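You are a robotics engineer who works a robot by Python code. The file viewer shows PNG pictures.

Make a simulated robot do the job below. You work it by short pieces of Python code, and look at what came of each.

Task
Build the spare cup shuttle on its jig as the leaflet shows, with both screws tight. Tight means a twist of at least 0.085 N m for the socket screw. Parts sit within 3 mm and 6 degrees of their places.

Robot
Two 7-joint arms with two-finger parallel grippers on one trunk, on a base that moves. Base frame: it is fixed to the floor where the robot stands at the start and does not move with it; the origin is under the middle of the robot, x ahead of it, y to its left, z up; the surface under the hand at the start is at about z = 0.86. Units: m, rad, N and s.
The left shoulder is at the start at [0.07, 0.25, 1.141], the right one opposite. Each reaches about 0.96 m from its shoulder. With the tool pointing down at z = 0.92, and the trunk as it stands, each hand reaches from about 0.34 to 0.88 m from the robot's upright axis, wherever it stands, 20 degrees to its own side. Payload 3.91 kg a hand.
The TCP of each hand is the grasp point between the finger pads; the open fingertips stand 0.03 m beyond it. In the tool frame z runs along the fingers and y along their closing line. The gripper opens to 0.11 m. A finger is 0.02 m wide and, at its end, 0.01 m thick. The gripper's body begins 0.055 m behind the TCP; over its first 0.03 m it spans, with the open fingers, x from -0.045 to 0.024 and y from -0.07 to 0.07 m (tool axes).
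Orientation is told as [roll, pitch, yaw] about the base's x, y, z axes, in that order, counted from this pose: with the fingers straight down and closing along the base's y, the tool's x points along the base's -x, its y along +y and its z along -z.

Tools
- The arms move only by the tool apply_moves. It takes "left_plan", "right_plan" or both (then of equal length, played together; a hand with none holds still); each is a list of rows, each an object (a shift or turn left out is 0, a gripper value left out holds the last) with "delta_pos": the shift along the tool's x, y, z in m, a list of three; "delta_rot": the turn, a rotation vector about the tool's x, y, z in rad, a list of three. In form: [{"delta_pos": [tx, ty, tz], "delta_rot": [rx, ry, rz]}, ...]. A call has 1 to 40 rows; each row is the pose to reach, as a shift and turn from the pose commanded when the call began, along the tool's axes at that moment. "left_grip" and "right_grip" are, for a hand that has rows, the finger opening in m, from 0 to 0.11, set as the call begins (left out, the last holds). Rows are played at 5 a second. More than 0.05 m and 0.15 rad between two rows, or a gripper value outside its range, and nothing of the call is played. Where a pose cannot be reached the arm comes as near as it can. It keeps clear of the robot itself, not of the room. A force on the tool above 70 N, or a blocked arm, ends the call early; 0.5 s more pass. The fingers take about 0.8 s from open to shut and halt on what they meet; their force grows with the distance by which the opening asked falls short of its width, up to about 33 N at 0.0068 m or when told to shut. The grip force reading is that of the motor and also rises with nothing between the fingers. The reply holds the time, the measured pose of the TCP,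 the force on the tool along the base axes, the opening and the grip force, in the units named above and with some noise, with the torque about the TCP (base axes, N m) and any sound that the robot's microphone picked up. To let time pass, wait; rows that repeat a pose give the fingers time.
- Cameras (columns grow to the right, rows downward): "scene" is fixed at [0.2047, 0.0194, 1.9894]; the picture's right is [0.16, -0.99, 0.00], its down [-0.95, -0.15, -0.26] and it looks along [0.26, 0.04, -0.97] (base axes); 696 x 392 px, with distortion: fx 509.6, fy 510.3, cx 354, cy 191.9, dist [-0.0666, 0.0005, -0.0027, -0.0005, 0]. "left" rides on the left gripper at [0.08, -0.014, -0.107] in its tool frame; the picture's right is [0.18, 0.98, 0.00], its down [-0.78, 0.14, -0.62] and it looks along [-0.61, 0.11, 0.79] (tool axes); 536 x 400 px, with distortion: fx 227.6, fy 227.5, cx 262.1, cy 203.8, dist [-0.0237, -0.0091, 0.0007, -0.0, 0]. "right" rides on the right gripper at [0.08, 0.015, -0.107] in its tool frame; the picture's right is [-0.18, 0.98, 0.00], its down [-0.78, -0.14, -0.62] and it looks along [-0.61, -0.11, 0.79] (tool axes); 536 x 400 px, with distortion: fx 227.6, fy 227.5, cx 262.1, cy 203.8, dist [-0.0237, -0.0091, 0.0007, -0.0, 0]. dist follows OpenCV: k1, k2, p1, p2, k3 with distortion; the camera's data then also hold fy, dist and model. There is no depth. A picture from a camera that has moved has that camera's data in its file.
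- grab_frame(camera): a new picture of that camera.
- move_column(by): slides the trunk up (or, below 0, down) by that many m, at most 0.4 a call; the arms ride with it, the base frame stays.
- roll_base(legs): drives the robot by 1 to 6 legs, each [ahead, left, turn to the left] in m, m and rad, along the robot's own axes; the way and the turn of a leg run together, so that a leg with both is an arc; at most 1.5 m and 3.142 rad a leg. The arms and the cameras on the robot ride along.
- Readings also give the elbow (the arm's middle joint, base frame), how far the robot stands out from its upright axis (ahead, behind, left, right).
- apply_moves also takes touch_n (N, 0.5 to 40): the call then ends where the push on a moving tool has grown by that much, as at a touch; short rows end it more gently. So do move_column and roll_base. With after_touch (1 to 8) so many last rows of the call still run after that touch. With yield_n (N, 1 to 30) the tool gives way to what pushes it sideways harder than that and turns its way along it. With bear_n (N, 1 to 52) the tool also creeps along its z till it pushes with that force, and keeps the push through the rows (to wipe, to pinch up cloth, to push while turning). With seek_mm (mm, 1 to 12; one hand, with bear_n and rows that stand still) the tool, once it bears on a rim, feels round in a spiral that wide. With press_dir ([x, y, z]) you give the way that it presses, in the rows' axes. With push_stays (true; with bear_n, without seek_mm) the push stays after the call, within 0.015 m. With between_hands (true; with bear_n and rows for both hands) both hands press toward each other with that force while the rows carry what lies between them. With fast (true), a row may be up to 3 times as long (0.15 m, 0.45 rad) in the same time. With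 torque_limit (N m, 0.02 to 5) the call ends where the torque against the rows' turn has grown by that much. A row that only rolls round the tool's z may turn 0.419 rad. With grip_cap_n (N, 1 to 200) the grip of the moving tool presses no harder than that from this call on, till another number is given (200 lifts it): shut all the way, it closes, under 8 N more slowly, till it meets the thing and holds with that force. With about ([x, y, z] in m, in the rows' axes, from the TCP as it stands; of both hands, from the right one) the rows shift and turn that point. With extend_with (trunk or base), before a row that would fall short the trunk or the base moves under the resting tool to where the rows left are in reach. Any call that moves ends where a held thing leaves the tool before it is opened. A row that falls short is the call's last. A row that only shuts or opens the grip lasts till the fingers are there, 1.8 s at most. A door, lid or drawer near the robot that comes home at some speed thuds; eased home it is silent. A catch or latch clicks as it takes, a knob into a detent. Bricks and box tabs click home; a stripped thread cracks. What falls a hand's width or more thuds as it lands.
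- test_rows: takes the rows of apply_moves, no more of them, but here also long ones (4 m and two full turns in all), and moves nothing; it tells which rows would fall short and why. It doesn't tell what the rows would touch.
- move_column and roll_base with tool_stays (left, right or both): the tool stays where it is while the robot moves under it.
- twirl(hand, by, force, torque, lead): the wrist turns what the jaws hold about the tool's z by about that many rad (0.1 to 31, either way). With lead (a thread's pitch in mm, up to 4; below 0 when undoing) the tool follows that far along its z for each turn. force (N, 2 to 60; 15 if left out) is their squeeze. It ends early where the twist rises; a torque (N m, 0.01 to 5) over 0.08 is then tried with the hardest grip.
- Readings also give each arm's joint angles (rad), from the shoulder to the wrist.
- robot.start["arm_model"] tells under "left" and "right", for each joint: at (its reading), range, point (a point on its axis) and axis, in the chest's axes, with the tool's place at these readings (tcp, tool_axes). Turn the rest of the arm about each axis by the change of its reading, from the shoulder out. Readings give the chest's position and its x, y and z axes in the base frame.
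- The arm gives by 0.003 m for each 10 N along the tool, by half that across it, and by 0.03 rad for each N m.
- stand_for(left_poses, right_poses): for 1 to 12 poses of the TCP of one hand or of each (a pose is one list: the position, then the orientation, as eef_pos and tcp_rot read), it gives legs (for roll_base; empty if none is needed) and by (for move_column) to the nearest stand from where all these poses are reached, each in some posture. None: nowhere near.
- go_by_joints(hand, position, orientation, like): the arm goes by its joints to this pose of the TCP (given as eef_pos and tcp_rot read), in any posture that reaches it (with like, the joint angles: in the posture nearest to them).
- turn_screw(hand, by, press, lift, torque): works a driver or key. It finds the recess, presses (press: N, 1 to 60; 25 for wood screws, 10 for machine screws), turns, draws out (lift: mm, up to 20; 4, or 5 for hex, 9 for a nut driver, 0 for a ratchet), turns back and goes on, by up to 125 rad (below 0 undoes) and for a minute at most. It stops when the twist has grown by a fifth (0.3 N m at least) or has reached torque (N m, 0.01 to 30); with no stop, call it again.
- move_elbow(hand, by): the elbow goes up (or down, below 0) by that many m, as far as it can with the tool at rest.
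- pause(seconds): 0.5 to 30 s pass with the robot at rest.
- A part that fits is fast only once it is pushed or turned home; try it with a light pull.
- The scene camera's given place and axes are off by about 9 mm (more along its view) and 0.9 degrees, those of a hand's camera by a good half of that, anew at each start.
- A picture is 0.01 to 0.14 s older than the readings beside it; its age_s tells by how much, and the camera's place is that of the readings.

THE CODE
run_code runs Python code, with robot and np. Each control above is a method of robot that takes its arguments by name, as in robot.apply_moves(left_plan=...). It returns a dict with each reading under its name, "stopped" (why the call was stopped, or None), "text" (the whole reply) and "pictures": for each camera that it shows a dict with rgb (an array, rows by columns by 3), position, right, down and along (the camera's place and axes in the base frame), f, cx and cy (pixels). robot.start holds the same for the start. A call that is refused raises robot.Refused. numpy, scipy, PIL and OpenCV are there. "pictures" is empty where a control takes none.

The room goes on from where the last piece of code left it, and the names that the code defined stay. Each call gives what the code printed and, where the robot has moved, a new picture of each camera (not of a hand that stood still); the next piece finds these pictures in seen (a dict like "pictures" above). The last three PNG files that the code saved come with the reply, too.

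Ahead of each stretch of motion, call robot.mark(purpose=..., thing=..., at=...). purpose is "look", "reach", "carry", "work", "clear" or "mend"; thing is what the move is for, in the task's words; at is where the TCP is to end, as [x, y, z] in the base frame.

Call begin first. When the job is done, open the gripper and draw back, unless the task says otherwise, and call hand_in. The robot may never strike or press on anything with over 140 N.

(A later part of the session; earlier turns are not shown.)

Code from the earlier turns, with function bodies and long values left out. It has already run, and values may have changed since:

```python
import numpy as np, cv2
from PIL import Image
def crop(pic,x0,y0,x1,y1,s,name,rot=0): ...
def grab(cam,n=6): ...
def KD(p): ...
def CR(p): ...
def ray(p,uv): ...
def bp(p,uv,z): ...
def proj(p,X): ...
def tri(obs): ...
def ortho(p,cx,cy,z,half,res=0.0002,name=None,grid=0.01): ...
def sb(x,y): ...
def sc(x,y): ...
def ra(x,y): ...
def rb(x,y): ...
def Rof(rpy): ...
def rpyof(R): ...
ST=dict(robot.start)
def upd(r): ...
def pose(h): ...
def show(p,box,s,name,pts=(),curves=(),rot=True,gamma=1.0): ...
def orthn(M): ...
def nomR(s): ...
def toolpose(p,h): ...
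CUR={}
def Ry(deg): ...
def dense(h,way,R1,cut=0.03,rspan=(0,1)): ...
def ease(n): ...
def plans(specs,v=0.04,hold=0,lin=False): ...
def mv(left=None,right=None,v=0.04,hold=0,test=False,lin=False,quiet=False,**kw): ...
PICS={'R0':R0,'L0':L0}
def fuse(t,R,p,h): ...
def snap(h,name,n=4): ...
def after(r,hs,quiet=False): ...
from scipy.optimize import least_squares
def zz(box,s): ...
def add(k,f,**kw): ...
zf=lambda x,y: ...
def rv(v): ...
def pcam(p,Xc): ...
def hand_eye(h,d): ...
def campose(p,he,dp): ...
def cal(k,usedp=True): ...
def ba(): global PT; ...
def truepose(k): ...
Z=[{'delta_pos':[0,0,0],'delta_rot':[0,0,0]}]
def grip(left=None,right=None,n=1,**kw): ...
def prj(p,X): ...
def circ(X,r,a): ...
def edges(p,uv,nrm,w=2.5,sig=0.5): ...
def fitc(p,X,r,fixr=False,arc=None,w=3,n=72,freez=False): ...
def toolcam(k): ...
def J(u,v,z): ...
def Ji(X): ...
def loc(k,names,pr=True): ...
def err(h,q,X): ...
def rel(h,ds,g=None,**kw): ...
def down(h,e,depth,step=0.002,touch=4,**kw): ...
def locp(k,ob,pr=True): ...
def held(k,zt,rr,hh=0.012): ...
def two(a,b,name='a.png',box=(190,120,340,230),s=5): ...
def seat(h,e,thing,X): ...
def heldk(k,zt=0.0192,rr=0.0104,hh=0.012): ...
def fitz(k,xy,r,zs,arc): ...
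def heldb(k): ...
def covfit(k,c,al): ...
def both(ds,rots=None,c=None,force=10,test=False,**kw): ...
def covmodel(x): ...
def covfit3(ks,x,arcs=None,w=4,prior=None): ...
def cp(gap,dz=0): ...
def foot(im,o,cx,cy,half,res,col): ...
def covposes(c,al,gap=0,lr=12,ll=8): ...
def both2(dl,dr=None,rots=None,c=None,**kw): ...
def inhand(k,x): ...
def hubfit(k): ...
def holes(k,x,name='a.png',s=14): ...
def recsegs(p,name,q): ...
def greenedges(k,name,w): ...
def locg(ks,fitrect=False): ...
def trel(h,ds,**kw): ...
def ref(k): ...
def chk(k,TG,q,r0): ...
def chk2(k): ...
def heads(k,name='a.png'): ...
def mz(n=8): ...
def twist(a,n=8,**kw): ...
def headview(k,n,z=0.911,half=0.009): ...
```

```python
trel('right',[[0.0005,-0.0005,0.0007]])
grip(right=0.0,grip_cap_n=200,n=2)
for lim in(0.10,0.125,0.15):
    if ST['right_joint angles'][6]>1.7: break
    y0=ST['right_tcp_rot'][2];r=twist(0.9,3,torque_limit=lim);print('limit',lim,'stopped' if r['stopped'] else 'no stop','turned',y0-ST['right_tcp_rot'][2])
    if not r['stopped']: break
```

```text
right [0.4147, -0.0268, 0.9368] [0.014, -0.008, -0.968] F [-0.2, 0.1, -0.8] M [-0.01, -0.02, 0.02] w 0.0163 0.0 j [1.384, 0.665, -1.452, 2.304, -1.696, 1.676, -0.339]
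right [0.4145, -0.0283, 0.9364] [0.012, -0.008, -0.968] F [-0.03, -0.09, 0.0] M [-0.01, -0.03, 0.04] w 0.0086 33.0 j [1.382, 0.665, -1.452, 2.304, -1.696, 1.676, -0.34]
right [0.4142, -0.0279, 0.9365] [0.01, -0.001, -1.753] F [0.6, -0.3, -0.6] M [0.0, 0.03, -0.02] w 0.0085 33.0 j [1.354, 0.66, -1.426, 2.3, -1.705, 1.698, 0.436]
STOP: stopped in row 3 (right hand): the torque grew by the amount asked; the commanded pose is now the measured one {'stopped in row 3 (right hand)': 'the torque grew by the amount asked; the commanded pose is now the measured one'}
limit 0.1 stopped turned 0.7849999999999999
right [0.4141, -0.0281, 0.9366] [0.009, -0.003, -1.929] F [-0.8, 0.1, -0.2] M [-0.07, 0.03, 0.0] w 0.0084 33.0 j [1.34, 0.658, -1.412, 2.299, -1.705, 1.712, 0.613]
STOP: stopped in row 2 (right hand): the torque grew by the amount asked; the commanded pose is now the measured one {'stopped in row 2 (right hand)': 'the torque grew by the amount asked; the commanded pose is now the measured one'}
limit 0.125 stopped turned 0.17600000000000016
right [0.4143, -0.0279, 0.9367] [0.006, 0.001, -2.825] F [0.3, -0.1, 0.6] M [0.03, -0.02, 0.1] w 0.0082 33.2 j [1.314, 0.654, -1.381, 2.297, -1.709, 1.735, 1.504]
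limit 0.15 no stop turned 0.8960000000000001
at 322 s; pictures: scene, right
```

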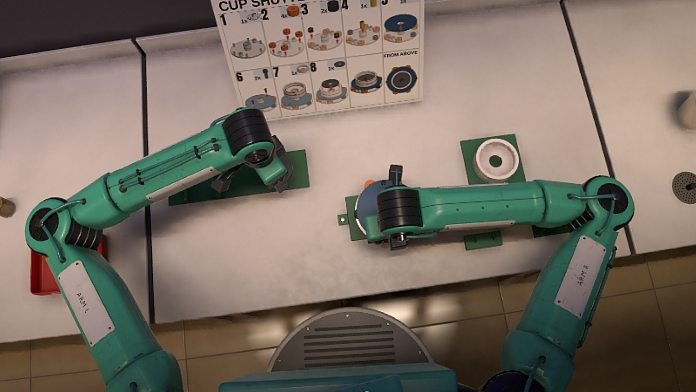

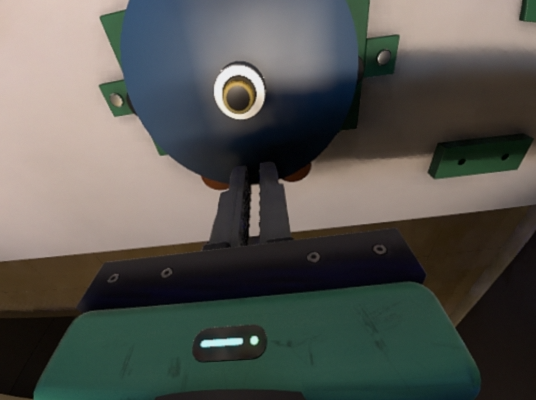

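```python
robot.mark(purpose='clear',thing='socket screw',at=[0.414,-0.028,0.968])
grip(right=0.018)
tr=CUR['right'][0];B=PT['bossF'];Rs=Ry(-35)
robot.mark(purpose='reach',thing='socket screw',at=[float(B[0]),float(B[1]),0.939])
mv(right=dict(way=[[*tr[:2],0.97],[*B[:2],0.97],[*B[:2],0.95]],R=Rs,cut=0.018,rspan=(0.08,0.95)),v=0.03,hold=2)
snap('right','R53',6);heads('R53')
```

```text
right [0.4141, -0.0278, 0.9369] [0.006, 0.009, -2.827] F [-0.13, -0.07, -0.97] M [0.0, 0.04, 0.02] w 0.0187 0.1 j [1.316, 0.654, -1.381, 2.302, -1.716, 1.737, 1.51]
right [0.5221, 0.0063, 0.9493] [-0.005, 0.0, -0.612] F [0.12, 0.17, 0.06] M [0.01, 0.01, 0.0] w 0.0187 0.0 j [1.403, 0.59, -1.401, 1.957, -1.674, 1.696, -0.972]
locg R53 [ 0.0017 -0.      0.0001 -0.     -0.0001  0.0001] [0, 9, 0] [0.5239 0.0064 0.9494]
bush [ 0.0001 -0.0003  0.    ]
axes in tool [array([ 0.0705, -0.0912,  0.0378]), array([-0.0011, -0.0007,  0.0374])]
at 328 s; pictures: scene, right, a.png
```

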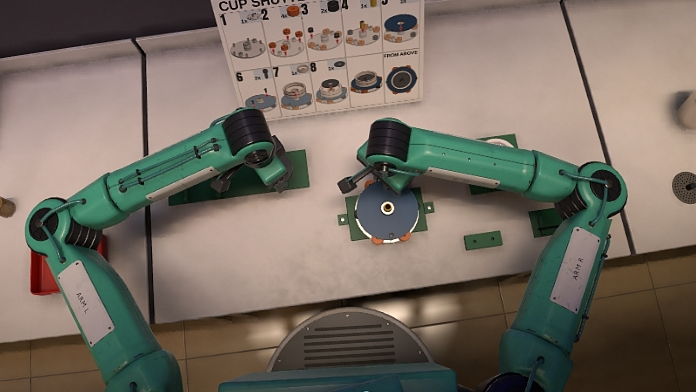

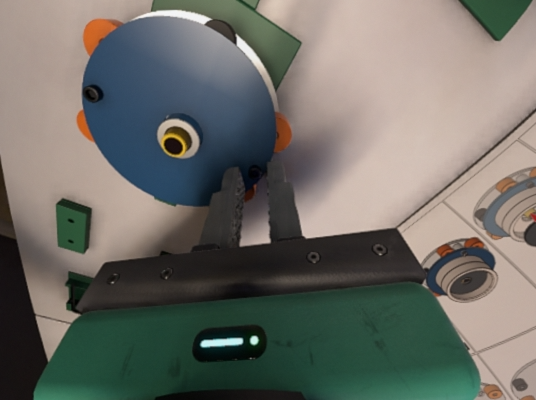

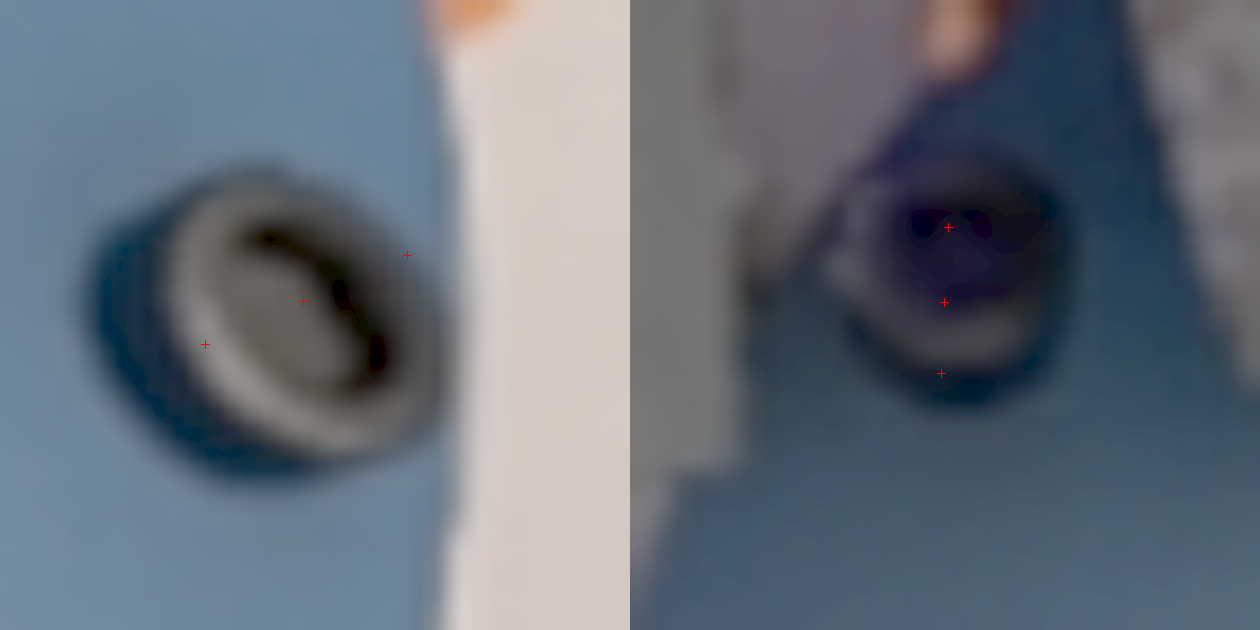

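```python
d=np.array([-0.0011,-0.001,0.0102]);trel('right',[d*[min(1,2*s),min(1,2*s),s] for s in list(ease(3))+[1]])
snap('right','R54',3);locg(['R54']);t,R=truepose('R54');q=R.T@(np.r_[B[:2],0.9144]-t);print('head in tool',q)
assert abs(q[0])<0.0015 and abs(q[1])<0.0015 and 0.0235<q[2]<0.0262
robot.mark(purpose='work',thing='socket screw',at=[float(B[0]),float(B[1]),0.936])
r=after(robot.twirl(hand='right',by=28,force=15,lead=1,torque=0.15),['right']);print(r['time_s'])
snap('right','R55',6);heads('R55')
```

```text
right [0.5254, 0.0042, 0.9397] [-0.005, 0.0, -0.612] F [-0.3, -0.6, 0.9] M [0.0, -0.02, 0.0] w 0.0187 0.0 j [1.388, 0.595, -1.41, 1.957, -1.691, 1.684, -0.977]
locg R54 [-0.0005 -0.0005 -0.0003 -0.      0.      0.    ] [2, 8, 0] [0.5248 0.0039 0.9395]
head in tool [0.0011 0.0007 0.025 ]
right [0.5246, 0.006, 0.9396] [0.0, -0.011, -2.247] F [0.07, 0.71, -0.28] M [0.01, -0.03, -0.01] w 0.0165 0.1 j [1.271, 0.569, -1.271, 1.95, -1.756, 1.794, 0.641]
STOP: the twist at the wrist rose to the torque asked for {'fingers rolled': 21.502, 'strokes': 10}
381.6
locg R55 [ 0.0004 -0.002  -0.0012 -0.0001 -0.0005 -0.004 ] [28, 20, 42] [0.525  0.0041 0.9384]
bush [0.0008 0.0002 0.    ]
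axes in tool [array([-0.0946, -0.0664,  0.0274]), array([ 0.0005, -0.0012,  0.0264])]
at 382 s; pictures: scene, right, a.png
```

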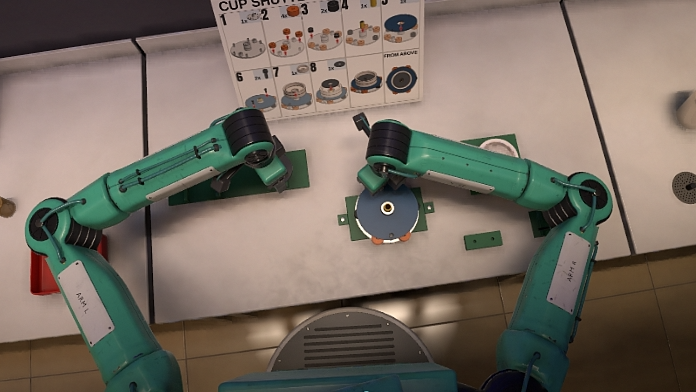

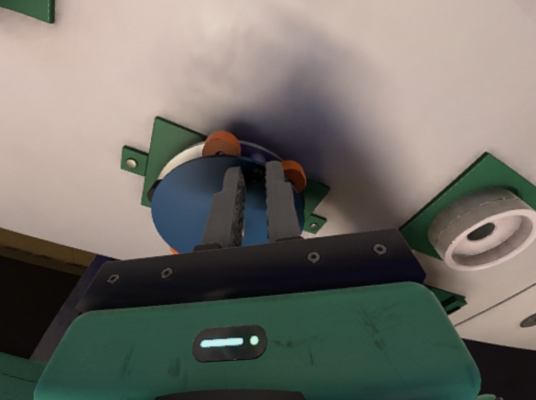

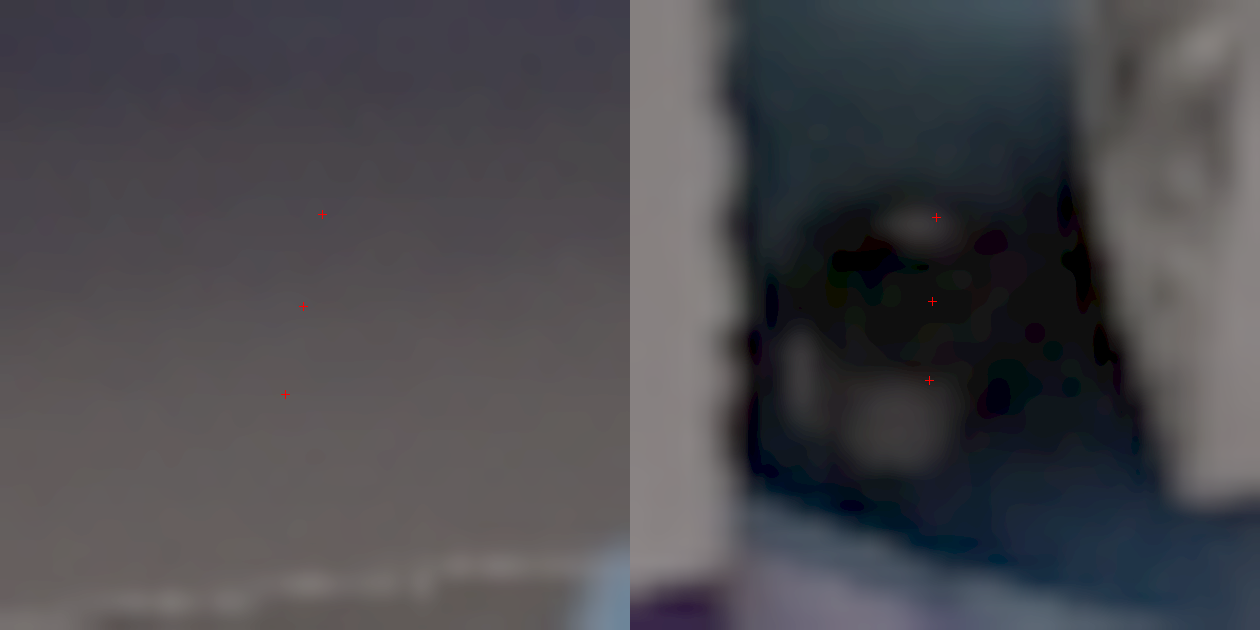

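```python
trel('right',[[0.0004,-0.0005,0.0017]])
grip(right=0.0,grip_cap_n=200,n=2)
for lim,a in((0.18,0.9),(0.10,0.6)):
    y0=ST['right_joint angles'][6];r=twist(a,3,torque_limit=lim);print('limit',lim,'stopped' if r['stopped'] else 'no stop','turned',ST['right_joint angles'][6]-y0)
```

```text
right [0.5225, 0.0062, 0.9364] [0.0, -0.011, -2.247] F [-0.2, 0.3, -0.7] M [0.02, -0.02, 0.02] w 0.0165 0.1 j [1.293, 0.572, -1.302, 1.953, -1.744, 1.768, 0.648]
right [0.5229, 0.0058, 0.9361] [-0.002, -0.011, -2.247] F [0.39, 0.3, 0.22] M [0.02, -0.01, 0.0] w 0.0083 33.1 j [1.292, 0.574, -1.302, 1.951, -1.744, 1.768, 0.646]
right [0.5256, 0.0057, 0.9374] [0.006, -0.009, 3.137] F [-0.5, -0.6, -0.3] M [-0.05, 0.0, 0.04] w 0.0084 33.0 j [1.307, 0.578, -1.316, 1.95, -1.735, 1.756, 1.543]
limit 0.18 no stop turned 0.8969999999999999
right [0.5254, 0.0054, 0.9375] [0.011, 0.001, 2.541] F [-0.7, -0.9, 0.4] M [0.02, -0.01, 0.1] w 0.0085 33.3 j [1.335, 0.583, -1.354, 1.95, -1.717, 1.728, 2.145]
limit 0.1 no stop turned 0.6020000000000001
at 385 s; pictures: scene, right
```

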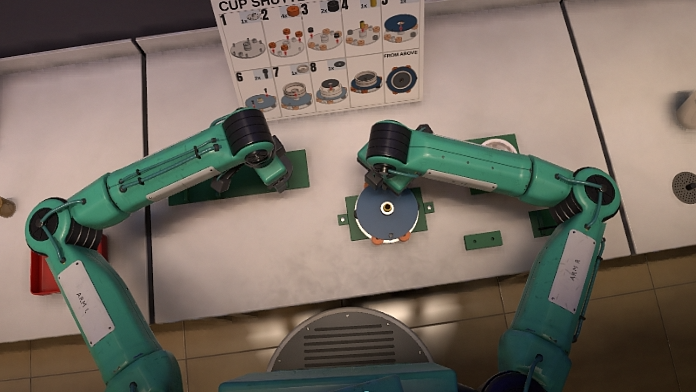

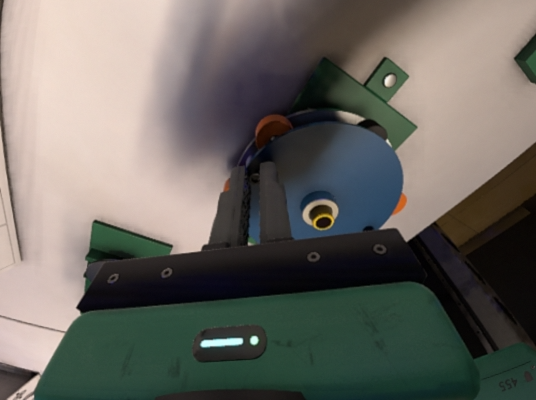

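```python
r=after(robot.twirl(hand='right',by=2.5,force=33,torque=0.2),['right']);print(r['time_s'])
snap('right','R56',6);heads('R56')
```

```text
right [0.5249, 0.0048, 0.9371] [0.001, -0.012, -2.52] F [0.01, -0.11, -0.51] M [0.0, 0.02, 0.02] w 0.0161 0.0 j [1.358, 0.588, -1.377, 1.95, -1.703, 1.71, 0.923]
STOP: the twist at the wrist rose to the torque asked for {'fingers rolled': 0.768, 'strokes': 3}
396.2
locg R56 [ 0.0001 -0.0007  0.0005 -0.0004 -0.0005 -0.0009] [30, 23, 21] [0.525  0.0043 0.9377]
bush [0.0016 0.0001 0.    ]
axes in tool [array([-0.1089, -0.0386,  0.027 ]), array([ 0.0001, -0.001 ,  0.0257])]
at 396 s; pictures: scene, right, a.png
```

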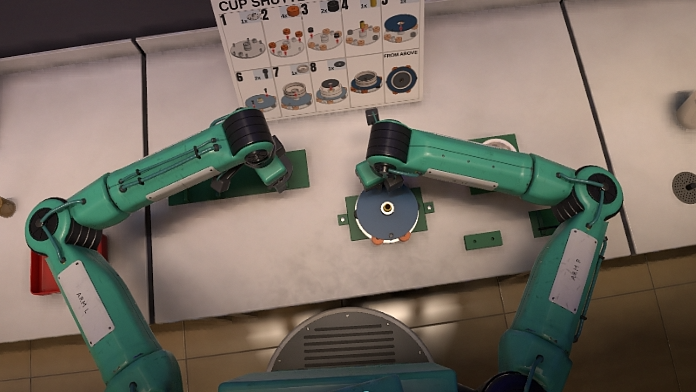

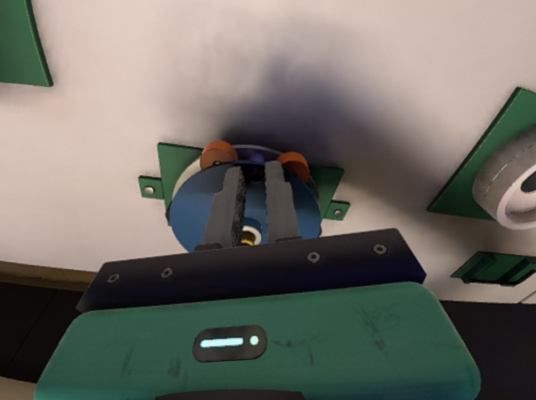

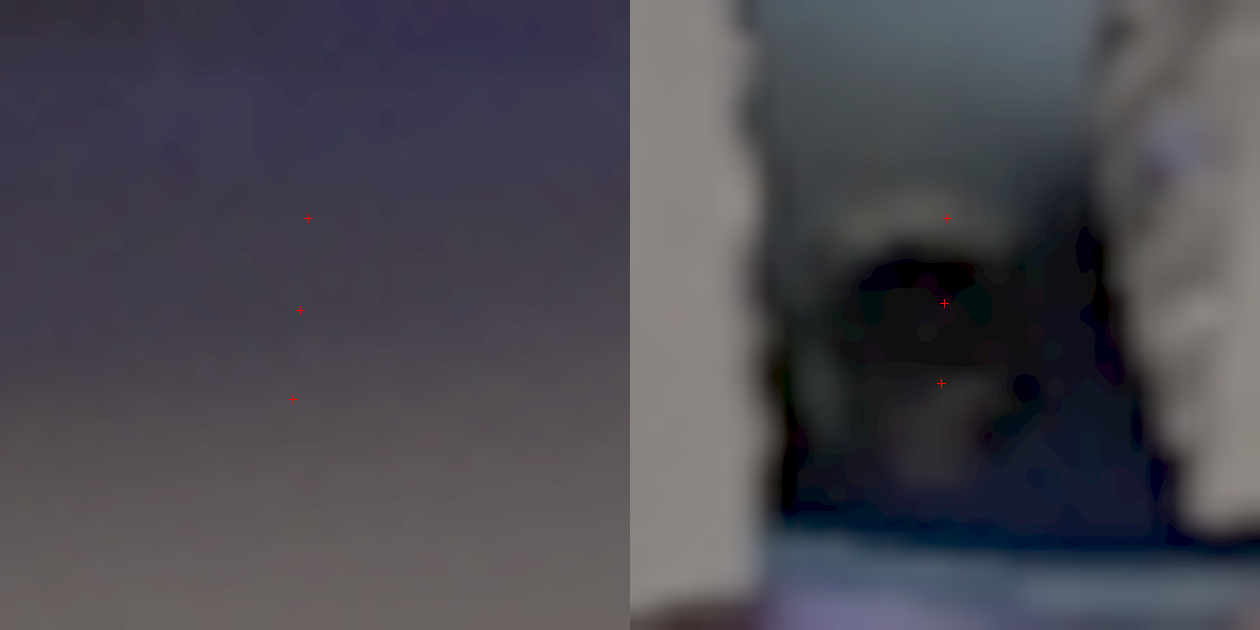

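```python
locg(['R14','R15'])
c0,_=tri([(cal('R0'),ra(556,303)),(cal('R44'),(475,178))]);print(c0)
def fitmulti(ks,x,w=(4,2,1.5),arcs=None):
    x=np.array(x,float);a=np.linspace(0,2*np.pi,90,endpoint=False)
    for ww in w:
        D=[]
        for k in ks:
            p=cal(k);uv=prj(p,circ(x[:3],x[3],a));T=prj(p,circ(x[:3],x[3],a+1e-3))-uv;N=np.stack([T[:,1],-T[:,0]],-1);N/=np.linalg.norm(N,axis=1)[:,None]
            E,ok,st=edges(p,uv,N,ww);D.append((p,E,N,ok))
        s=least_squares(lambda y:np.concatenate([((prj(p,circ(y[:3],y[3],a))-E)*N).sum(1)[ok] for p,E,N,ok in D]),x,loss='cauchy',f_scale=0.4,x_scale=1e-3);x=s.x
    print(x,np.median(abs(s.fun)),len(s.fun));return x
cc=J(0.0793,-0.2605,0.9);print(cc)
top=fitmulti(['R0','R1','R44','R45','R55','R14'],[*cc[:2],c0[2],0.0465],w=(6,3,2,1.5))
hc,_=tri([(cal('R0'),ra(550,321)),(cal('R44'),(468,177))]);hole=fitmulti(['R0','R44','R45','R55'],[*hc,0.0143])
a2=np.linspace(0,6.28,50)
def cv(k): 
    p=cal(k);return [prj(p,circ(top[:3],top[3],a2)),prj(p,circ(hole[:3],hole[3],a2[::2])),prj(p,circ([*top[:2],0.866],top[3],a2))]
Image.fromarray(np.hstack([show(PICS['R44'],(376,90,536,250),5,None,curves=cv('R44')),show(PICS['R2'],(80,150,240,310),5,None,curves=cv('R2'))])).save('a.png')
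Image.fromarray(np.hstack([show(PICS['L7'],(336,110,536,300),4,None),show(PICS['R25'],(336,110,536,300),4,None)])).save('b.png')
```

```text
locg R14 [-0.0015 -0.0018 -0.0002 -0.0001  0.0001  0.0002] [0, 0, 19] [ 0.6897 -0.3317  0.9562]
locg R15 [-0.001  -0.0006 -0.0005 -0.0001  0.0001  0.0004] [0, 0, 29] [ 0.6893 -0.3301  0.9126]
[ 0.6286 -0.2413  0.8819]
[ 0.6192 -0.2383  0.9   ]
[ 0.6209 -0.2403  0.8799  0.0465] 0.6336031690045713 305
[ 0.6192 -0.2382  0.8833  0.0141] 0.10198081390062527 348
at 396 s; pictures: a.png, b.png
```

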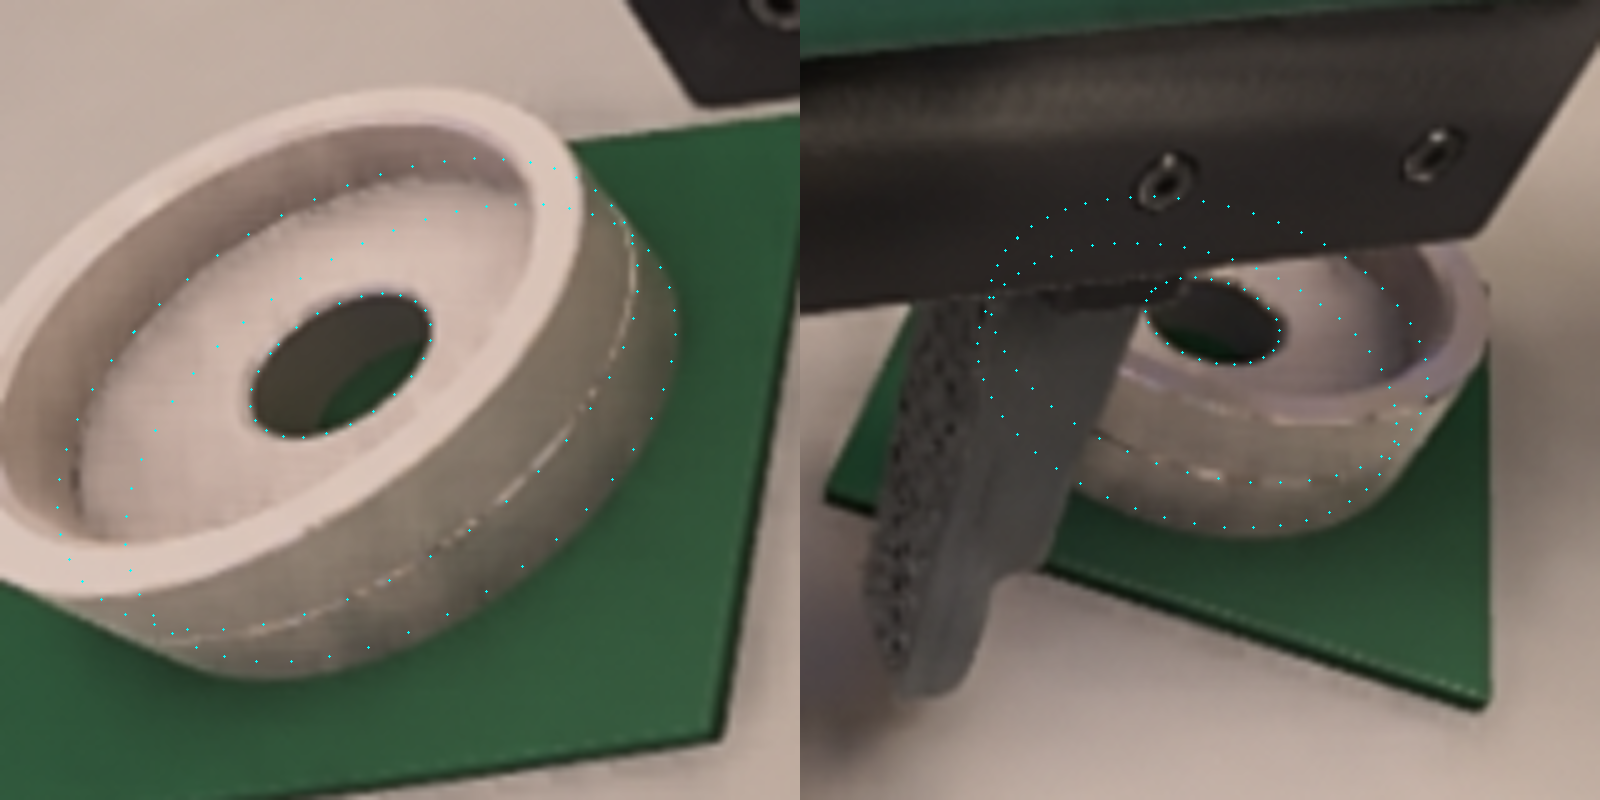

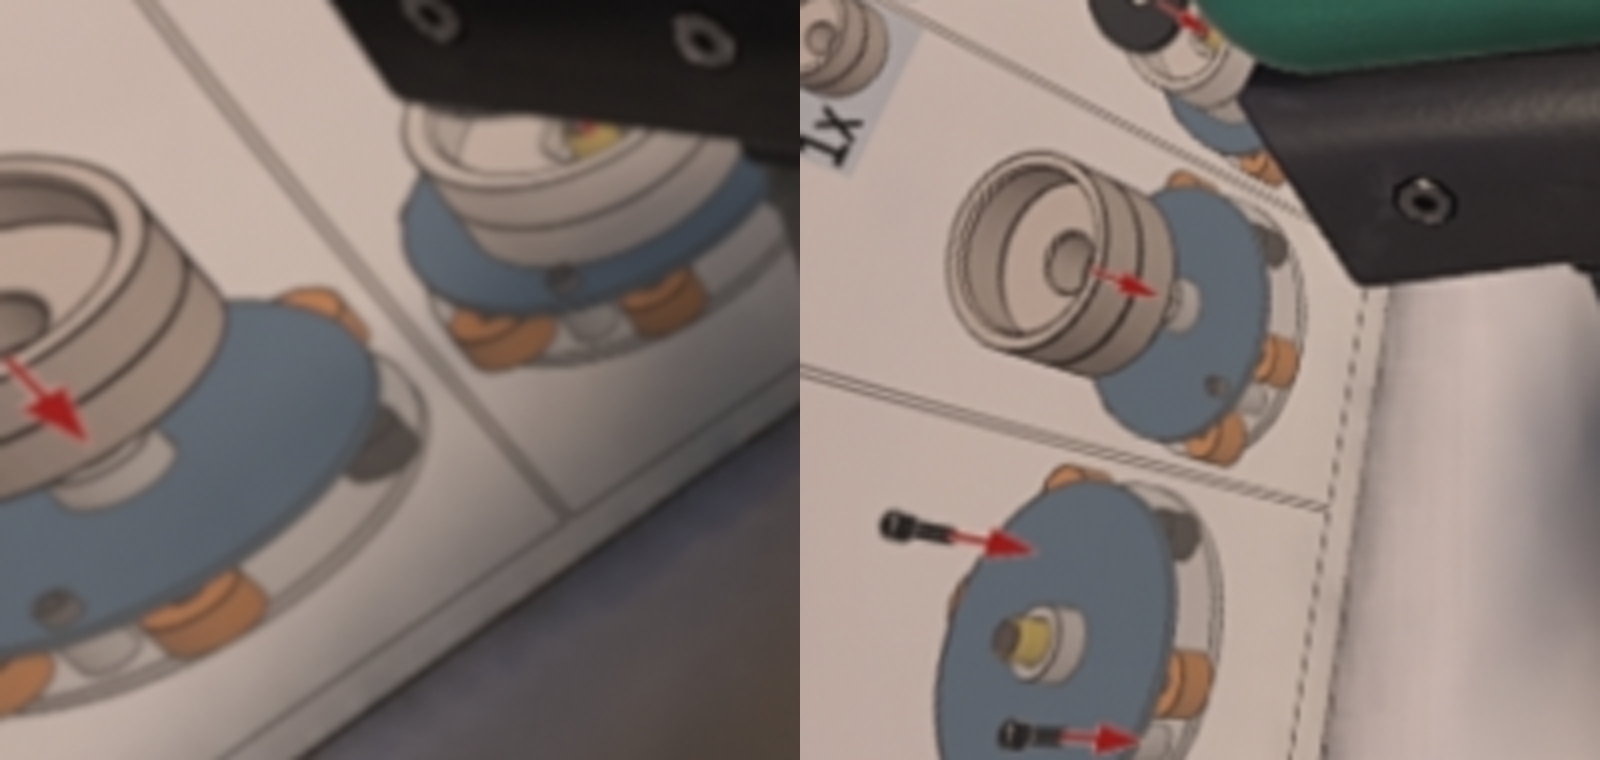

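```python
top=fitmulti(['R0','R1','R44','R45','R55','R14'],[*hole[:2],0.899,0.046],w=(3,2,1.5));inn=fitmulti(['R0','R1','R44','R45','R55','R14'],[*hole[:2],top[2],0.040],w=(3,2,1.5))
robot.mark(purpose='clear',thing='socket screw',at=[0.525,0.005,0.955])
rel('right',[[0,0,0.005],[0,0,0.016]])
tr=CUR['right'][0];Rc=Ry(-10);CU=hole[:3]
robot.mark(purpose='reach',thing='white cup',at=[float(CU[0]),float(CU[1]),0.906])
mv(right=dict(way=[[*tr[:2],0.975],[*CU[:2],0.975],[*CU[:2],0.94]],R=Rc,g=0.11,rspan=(0.05,0.9),cut=0.025),v=0.04,hold=1)
snap('right','R57');locg(['R57']);f=fitc(cal('R57'),CU,0.0141,fixr=True);print(f['X'],f['med'])
```

```text
[ 0.6191 -0.238   0.9007  0.0474] 0.18531865640915773 392
[ 0.6191 -0.2381  0.8995  0.0394] 0.19264315296850698 392
right [0.5244, 0.0046, 0.9549] [0.001, -0.012, -2.518] F [0.1, -0.3, 0.0] M [0.01, 0.02, -0.02] w 0.0161 0.1 j [1.381, 0.588, -1.358, 1.953, -1.674, 1.733, 0.927]
right [0.6193, -0.2379, 0.9393] [0.004, -0.006, -0.178] F [0.5, 0.5, 0.5] M [0.05, -0.03, 0.02] w 0.1096 0.0 j [1.339, 1.098, -1.335, 1.859, -1.669, 1.62, -2.009]
locg R57 [-0.0005 -0.0015 -0.0005 -0.0001  0.0001  0.0004] [0, 0, 56] [ 0.6188 -0.2394  0.9388]
[ 0.6194 -0.2384  0.8833] 0.2087305701922245
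at 404 s; pictures: scene, right
```

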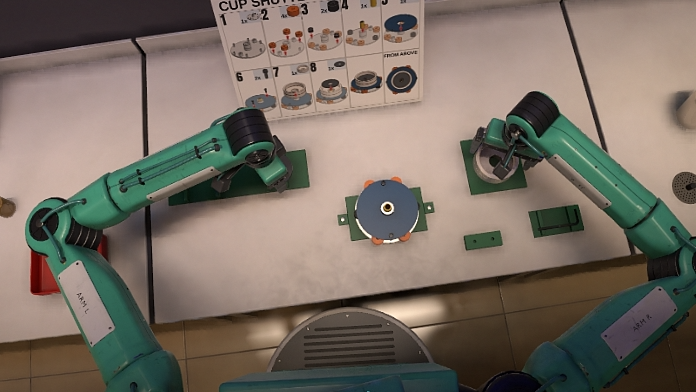

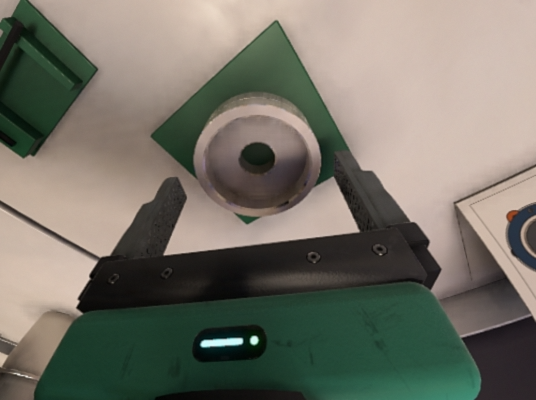

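```python
CUR['right']=truepose('R57')
mv(right=dict(way=[[*CU[:2],0.93],[*CU[:2],0.906]],R=Rc),v=0.015)
grip(right=0.08,grip_cap_n=22)
def heldc(k):
    tc=toolcam(k);f=fitc(tc,[0,0,0.0227],0.0141,fixr=True);g=fitc(tc,[0,0,0.0227-0.0167],0.0394,fixr=True);print('cup',f['X'],f['med'],g['X'],g['med']);return f
snap('right','R58');locg(['R58']);t,R=truepose('R58');print(R.T@(CU-t));f=heldc('R58')
qC=f['X']+[0,0,0.0175];X=J(0,0,0.9155);G=X-Rc@qC;tr=CUR['right'][0]
robot.mark(purpose='carry',thing='white cup',at=[float(X[0]),float(X[1]),0.945])
mv(right=dict(way=[[*tr[:2],0.985],[*G[:2],0.985],[*G[:2],0.962]],R=Rc,cut=0.025),v=0.035,hold=2)
snap('right','R59');locg(['R59']);f=heldc('R59');CUR['right']=truepose('R59');e=err('right',qC,X);p=cal('R59')
show(p,(130,60,390,250),4,'a.png',gamma=0.7,curves=[f['cu'],prj(p,circ(J(0,0,0.905),0.066,a2))],pts=prj(p,np.array([[*PT['bossN'][:2],0.911],PT['jNL'],PT['jNR'],PT['tabL']])))
```

```text
right [0.6186, -0.2376, 0.907] [0.002, 0.006, -0.177] F [-0.1, 0.7, 0.4] M [-0.02, -0.01, 0.01] w 0.1096 0.0 j [1.288, 1.089, -1.354, 1.843, -1.703, 1.567, -2.016]
right [0.6184, -0.2374, 0.907] [-0.004, 0.005, -0.179] F [0.19, -0.21, -0.08] M [0.0, -0.07, -0.01] w 0.0945 19.7 j [1.288, 1.087, -1.356, 1.843, -1.705, 1.573, -2.012]
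locg R58 [ 0.0003 -0.0011 -0.0011 -0.     -0.      0.0009] [0, 0, 50] [ 0.6187 -0.2385  0.9059]
[-0.0006  0.0004  0.0226]
cup [-0.001  -0.0001  0.0227] 0.2844979074477044 [-0.0001  0.0002  0.006 ] 0.38512886341064556
right [0.4669, -0.012, 0.9629] [0.005, 0.002, -0.169] F [0.16, 0.23, -1.17] M [-0.01, 0.0, 0.0] w 0.0945 20.3 j [1.41, 0.637, -1.388, 2.142, -1.639, 1.71, -1.274]
locg R59 [ 0.0006  0.0007 -0.001   0.0001 -0.0001  0.0002] [27, 0, 8] [ 0.4675 -0.0112  0.9619]
cup [-0.0009  0.0001  0.0227] 0.40890000706992535 [-0.0006  0.0002  0.006 ] 0.27256229184510217
err mm [-0.38  0.05  6.21]
at 410 s; pictures: scene, right, a.png
```

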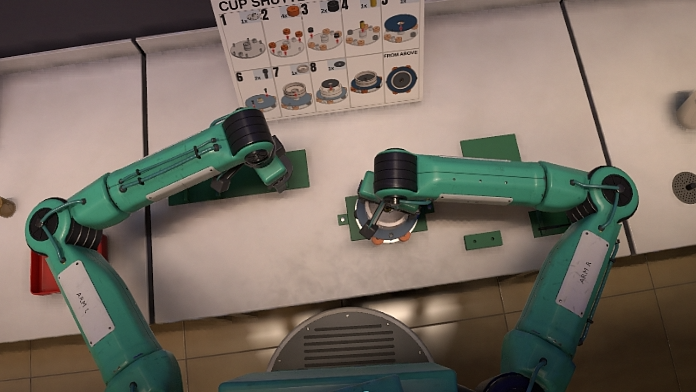

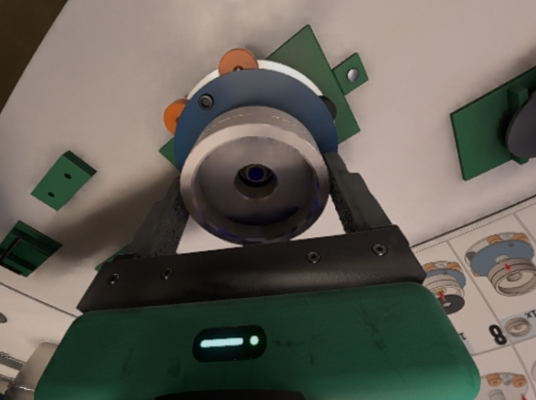

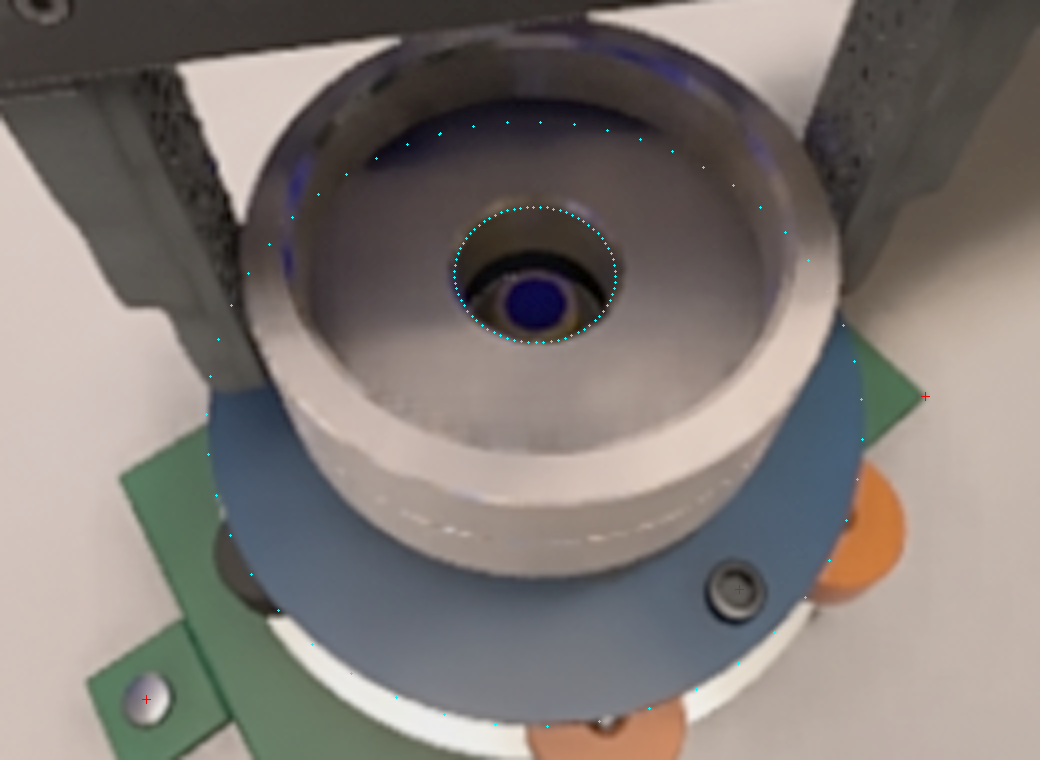

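```python
qC=np.array([-0.0006,0.0001,0.0402]);e=err('right',qC,X)
mv(right=dict(way=[CUR['right'][0]-e+[0,0,0.002]]),v=0.012,hold=1,quiet=True)
robot.mark(purpose='work',thing='white cup',at=[float(X[0]),float(X[1]),0.945])
r=after(robot.apply_moves(right_plan=Z*3,bear_n=8,seek_mm=2),['right']);print(r['time_s'])
snap('right','R60');locg(['R60']);f=heldc('R60');CUR['right']=truepose('R60');e=err('right',qC,X);p=cal('R60')
show(p,(130,60,390,250),4,'a.png',gamma=0.7)
```

```text
err mm [-0.76  0.31  6.21]
right [0.4671, -0.0108, 0.9449] [-0.006, -0.006, -0.145] F [0.2, 0.15, 6.01] M [0.05, 0.04, 0.09] w 0.0945 20.6 j [1.386, 0.634, -1.405, 2.14, -1.676, 1.703, -1.302]
STOP: stopped in row 3 (right hand): it sank and bears again, or is held from two sides; the commanded pose is now the measured one {'the right tool went since the first touch': [-0.0001, 0.0004, -0.006], 'heard': 'snap', 'stopped in row 3 (right hand)': 'it sank and bears again, or is held from two sides; the commanded pose is now the measured one'}
424.6
locg R60 [ 0.0005 -0.0004  0.0009 -0.0006 -0.0002  0.0007] [25, 0, 18] [ 0.4675 -0.0111  0.9459]
cup [-0.0004 -0.0006  0.0227] 0.4575492129713946 [-0.0003  0.0001  0.006 ] 0.2583209151282838
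err mm [-0.58 -0.1  -9.75]
at 425 s; pictures: scene, right, a.png
```

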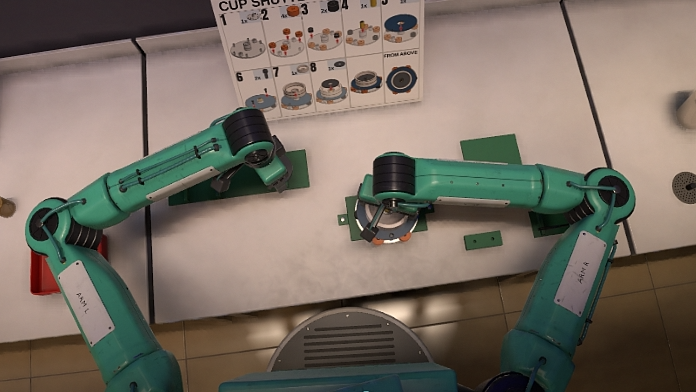

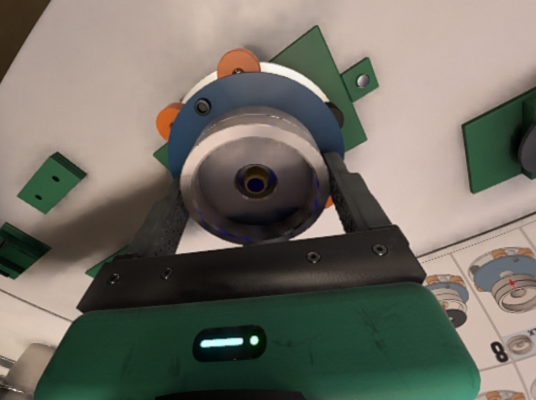

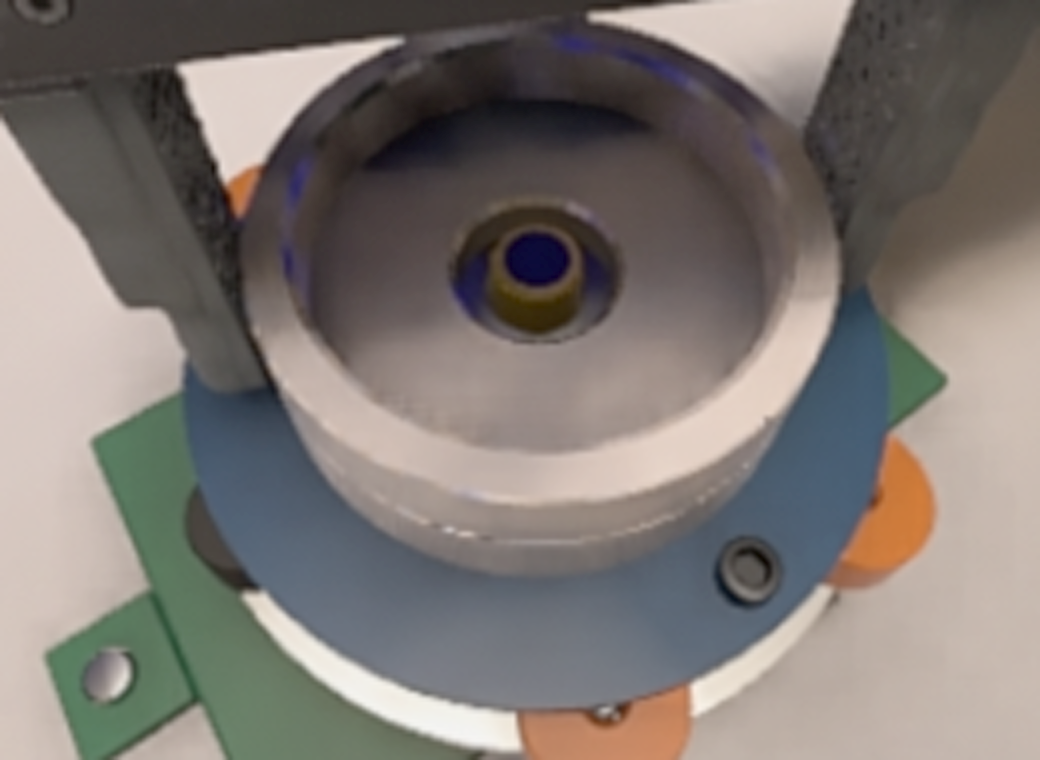

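```python
r=rel('right',[[0,0,0.0007],[0,0,0.0013]]+[[0,0,0.0013]]*4)
```

```text
right [0.4668, -0.0108, 0.9451] [-0.004, -0.01, -0.145] F [2.14, 0.27, -6.33] M [0.02, -0.14, 0.09] w 0.0945 19.9 j [1.386, 0.634, -1.405, 2.147, -1.681, 1.703, -1.297]
at 426 s; pictures: scene
```

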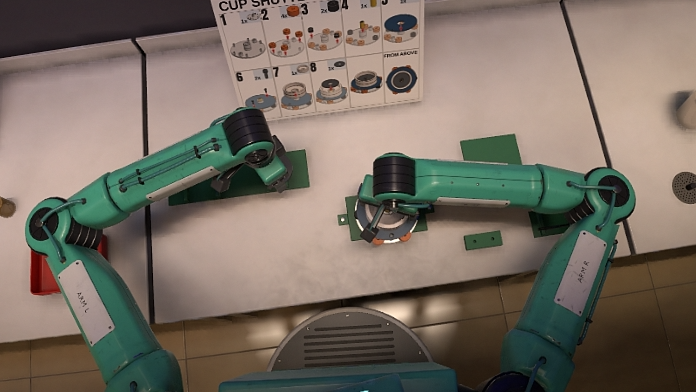

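```python
robot.mark(purpose='clear',thing='white cup',at=[0.49,-0.26,1.05])
rel('right',[[0,0,-0.0012]]*3,g=0.11)
tr=CUR['right'][0];DI=np.array([0.5275,0.2445,0.883]);Rd=Ry(0)
robot.mark(purpose='reach',thing='grey disc',at=[0.5275,0.2445,0.908])
mv(right=dict(way=[[*tr[:2],1.0],[0.49,-0.26,1.05]],R=Ry(10),rspan=(0.2,1),cut=0.025),left=dict(way=[[*DI[:2],0.95],[*DI[:2],0.928]],R=Rd,g=0.095),v=0.04,hold=1)
snap('left','L35');snap('right','R61');p=cal('L35')
f=fitc(p,DI,0.0101,w=5);g=fitc(p,f['X'],0.0384,arc=[(-80,80)]);b=fitc(p,f['X']-[0,0,0.003],0.0384,fixr=True,arc=[(120,240)]);print(f['X'],f['r'],g['X'],g['r'],b['X'])
show(p,(150,90,370,230),5,'a.png',gamma=0.55,curves=[f['cu'],g['cu'],b['cu']])
```

```text
right [0.4677, -0.0117, 0.9469] [-0.004, -0.012, -0.144] F [0.33, -0.06, -0.46] M [0.03, 0.0, -0.02] w 0.1103 0.1 j [1.386, 0.637, -1.403, 2.145, -1.679, 1.703, -1.3]
left [0.528, 0.2433, 0.93] [0.003, 0.002, -0.004] F [1.0, -0.3, 0.0] M [0.0, 0.02, 0.0] w 0.0948 0.1 j [1.328, 0.6, -1.34, 1.806, 1.395, -1.705, 0.96]
right [0.49, -0.2602, 1.0506] [0.004, 0.004, 0.168] F [0.3, 0.1, 0.3] M [0.03, -0.04, -0.01] w 0.1103 0.2 j [1.457, 1.307, -1.166, 2.227, -1.41, 1.82, -2.168]
[0.5284 0.2458 0.883 ] 0.009225745891962399 [0.5279 0.2461 0.883 ] 0.03877262435628152 [0.5296 0.2465 0.88  ]
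at 430 s; pictures: scene, right, left, a.png
```

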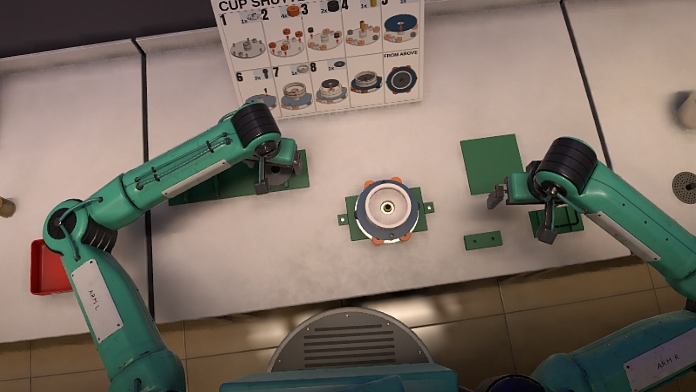

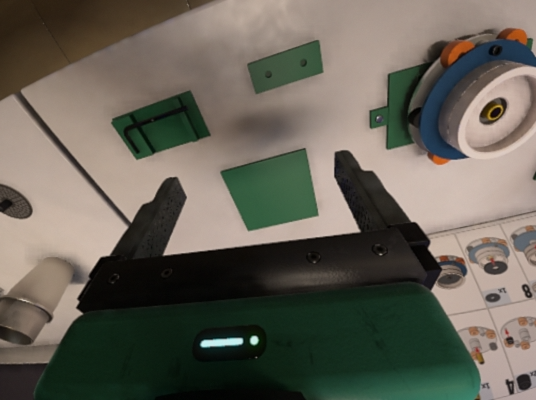

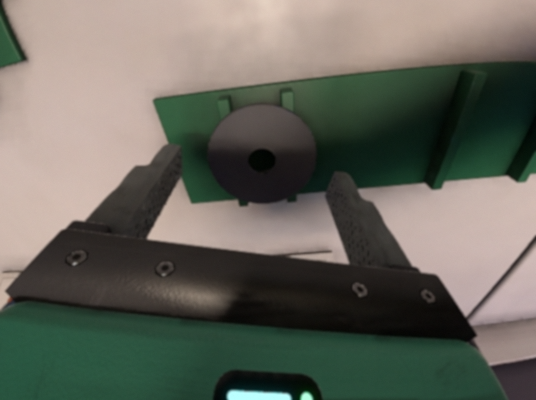

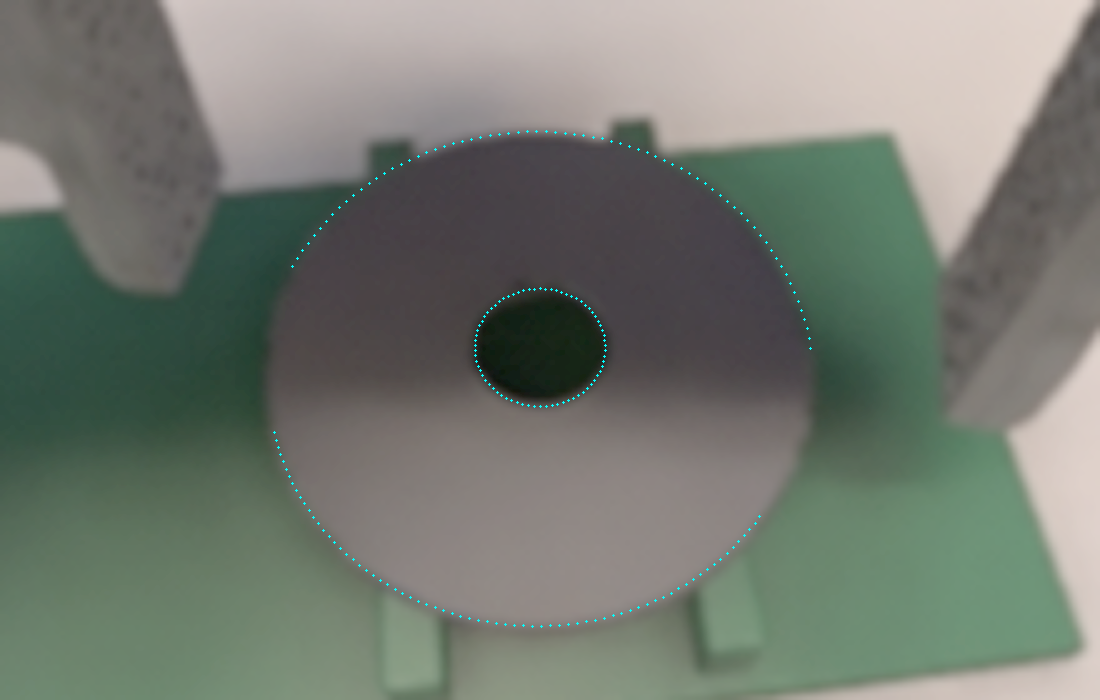

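```python
z_=zz((150,90,370,230),5)
locp('L35',[(PT['tFR'],z_(892,133)),(PT['tNR'],z_(1083,647)),(PT['tNL'],(533,62))][:2])
p=cal('L35');DI=fitc(p,f['X'],0.0095)['X'];print(DI)
mv(left=dict(way=[[*DI[:2],0.92],[*DI[:2],0.9078]],R=Rd),v=0.01,hold=2)
snap('left','L36');tc=toolcam('L36')
f=fitc(tc,[0,0,0.0248],0.0095,w=4);g=fitc(tc,f['X'],0.038);print(f['X'],f['r'],g['X'],g['r'],fitc(p,DI,0.038)['r'])
show(cal('L36'),(130,90,390,240),4,'a.png',gamma=0.55,pts=prj(cal('L36'),np.array([PT['tFR'],PT['tNR'],DI])))
```

```text
loc L35 [-0.0002  0.0005 -0.0008  0.0001  0.0002  0.0001] [ 0.22 -0.26 -0.08  0.12]
[0.5278 0.2463 0.883 ]
left [0.5275, 0.2471, 0.9072] [0.001, 0.002, -0.004] F [-0.55, 0.11, -0.67] M [0.0, 0.05, -0.04] w 0.0948 0.0 j [1.312, 0.609, -1.374, 1.803, 1.374, -1.663, 0.953]
[-0.0015  0.0002  0.0248] 0.009717780017001798 [-0.0011  0.0003  0.0248] 0.038232639618086865 0.03799678023986084
at 431 s; pictures: scene, left, a.png
```

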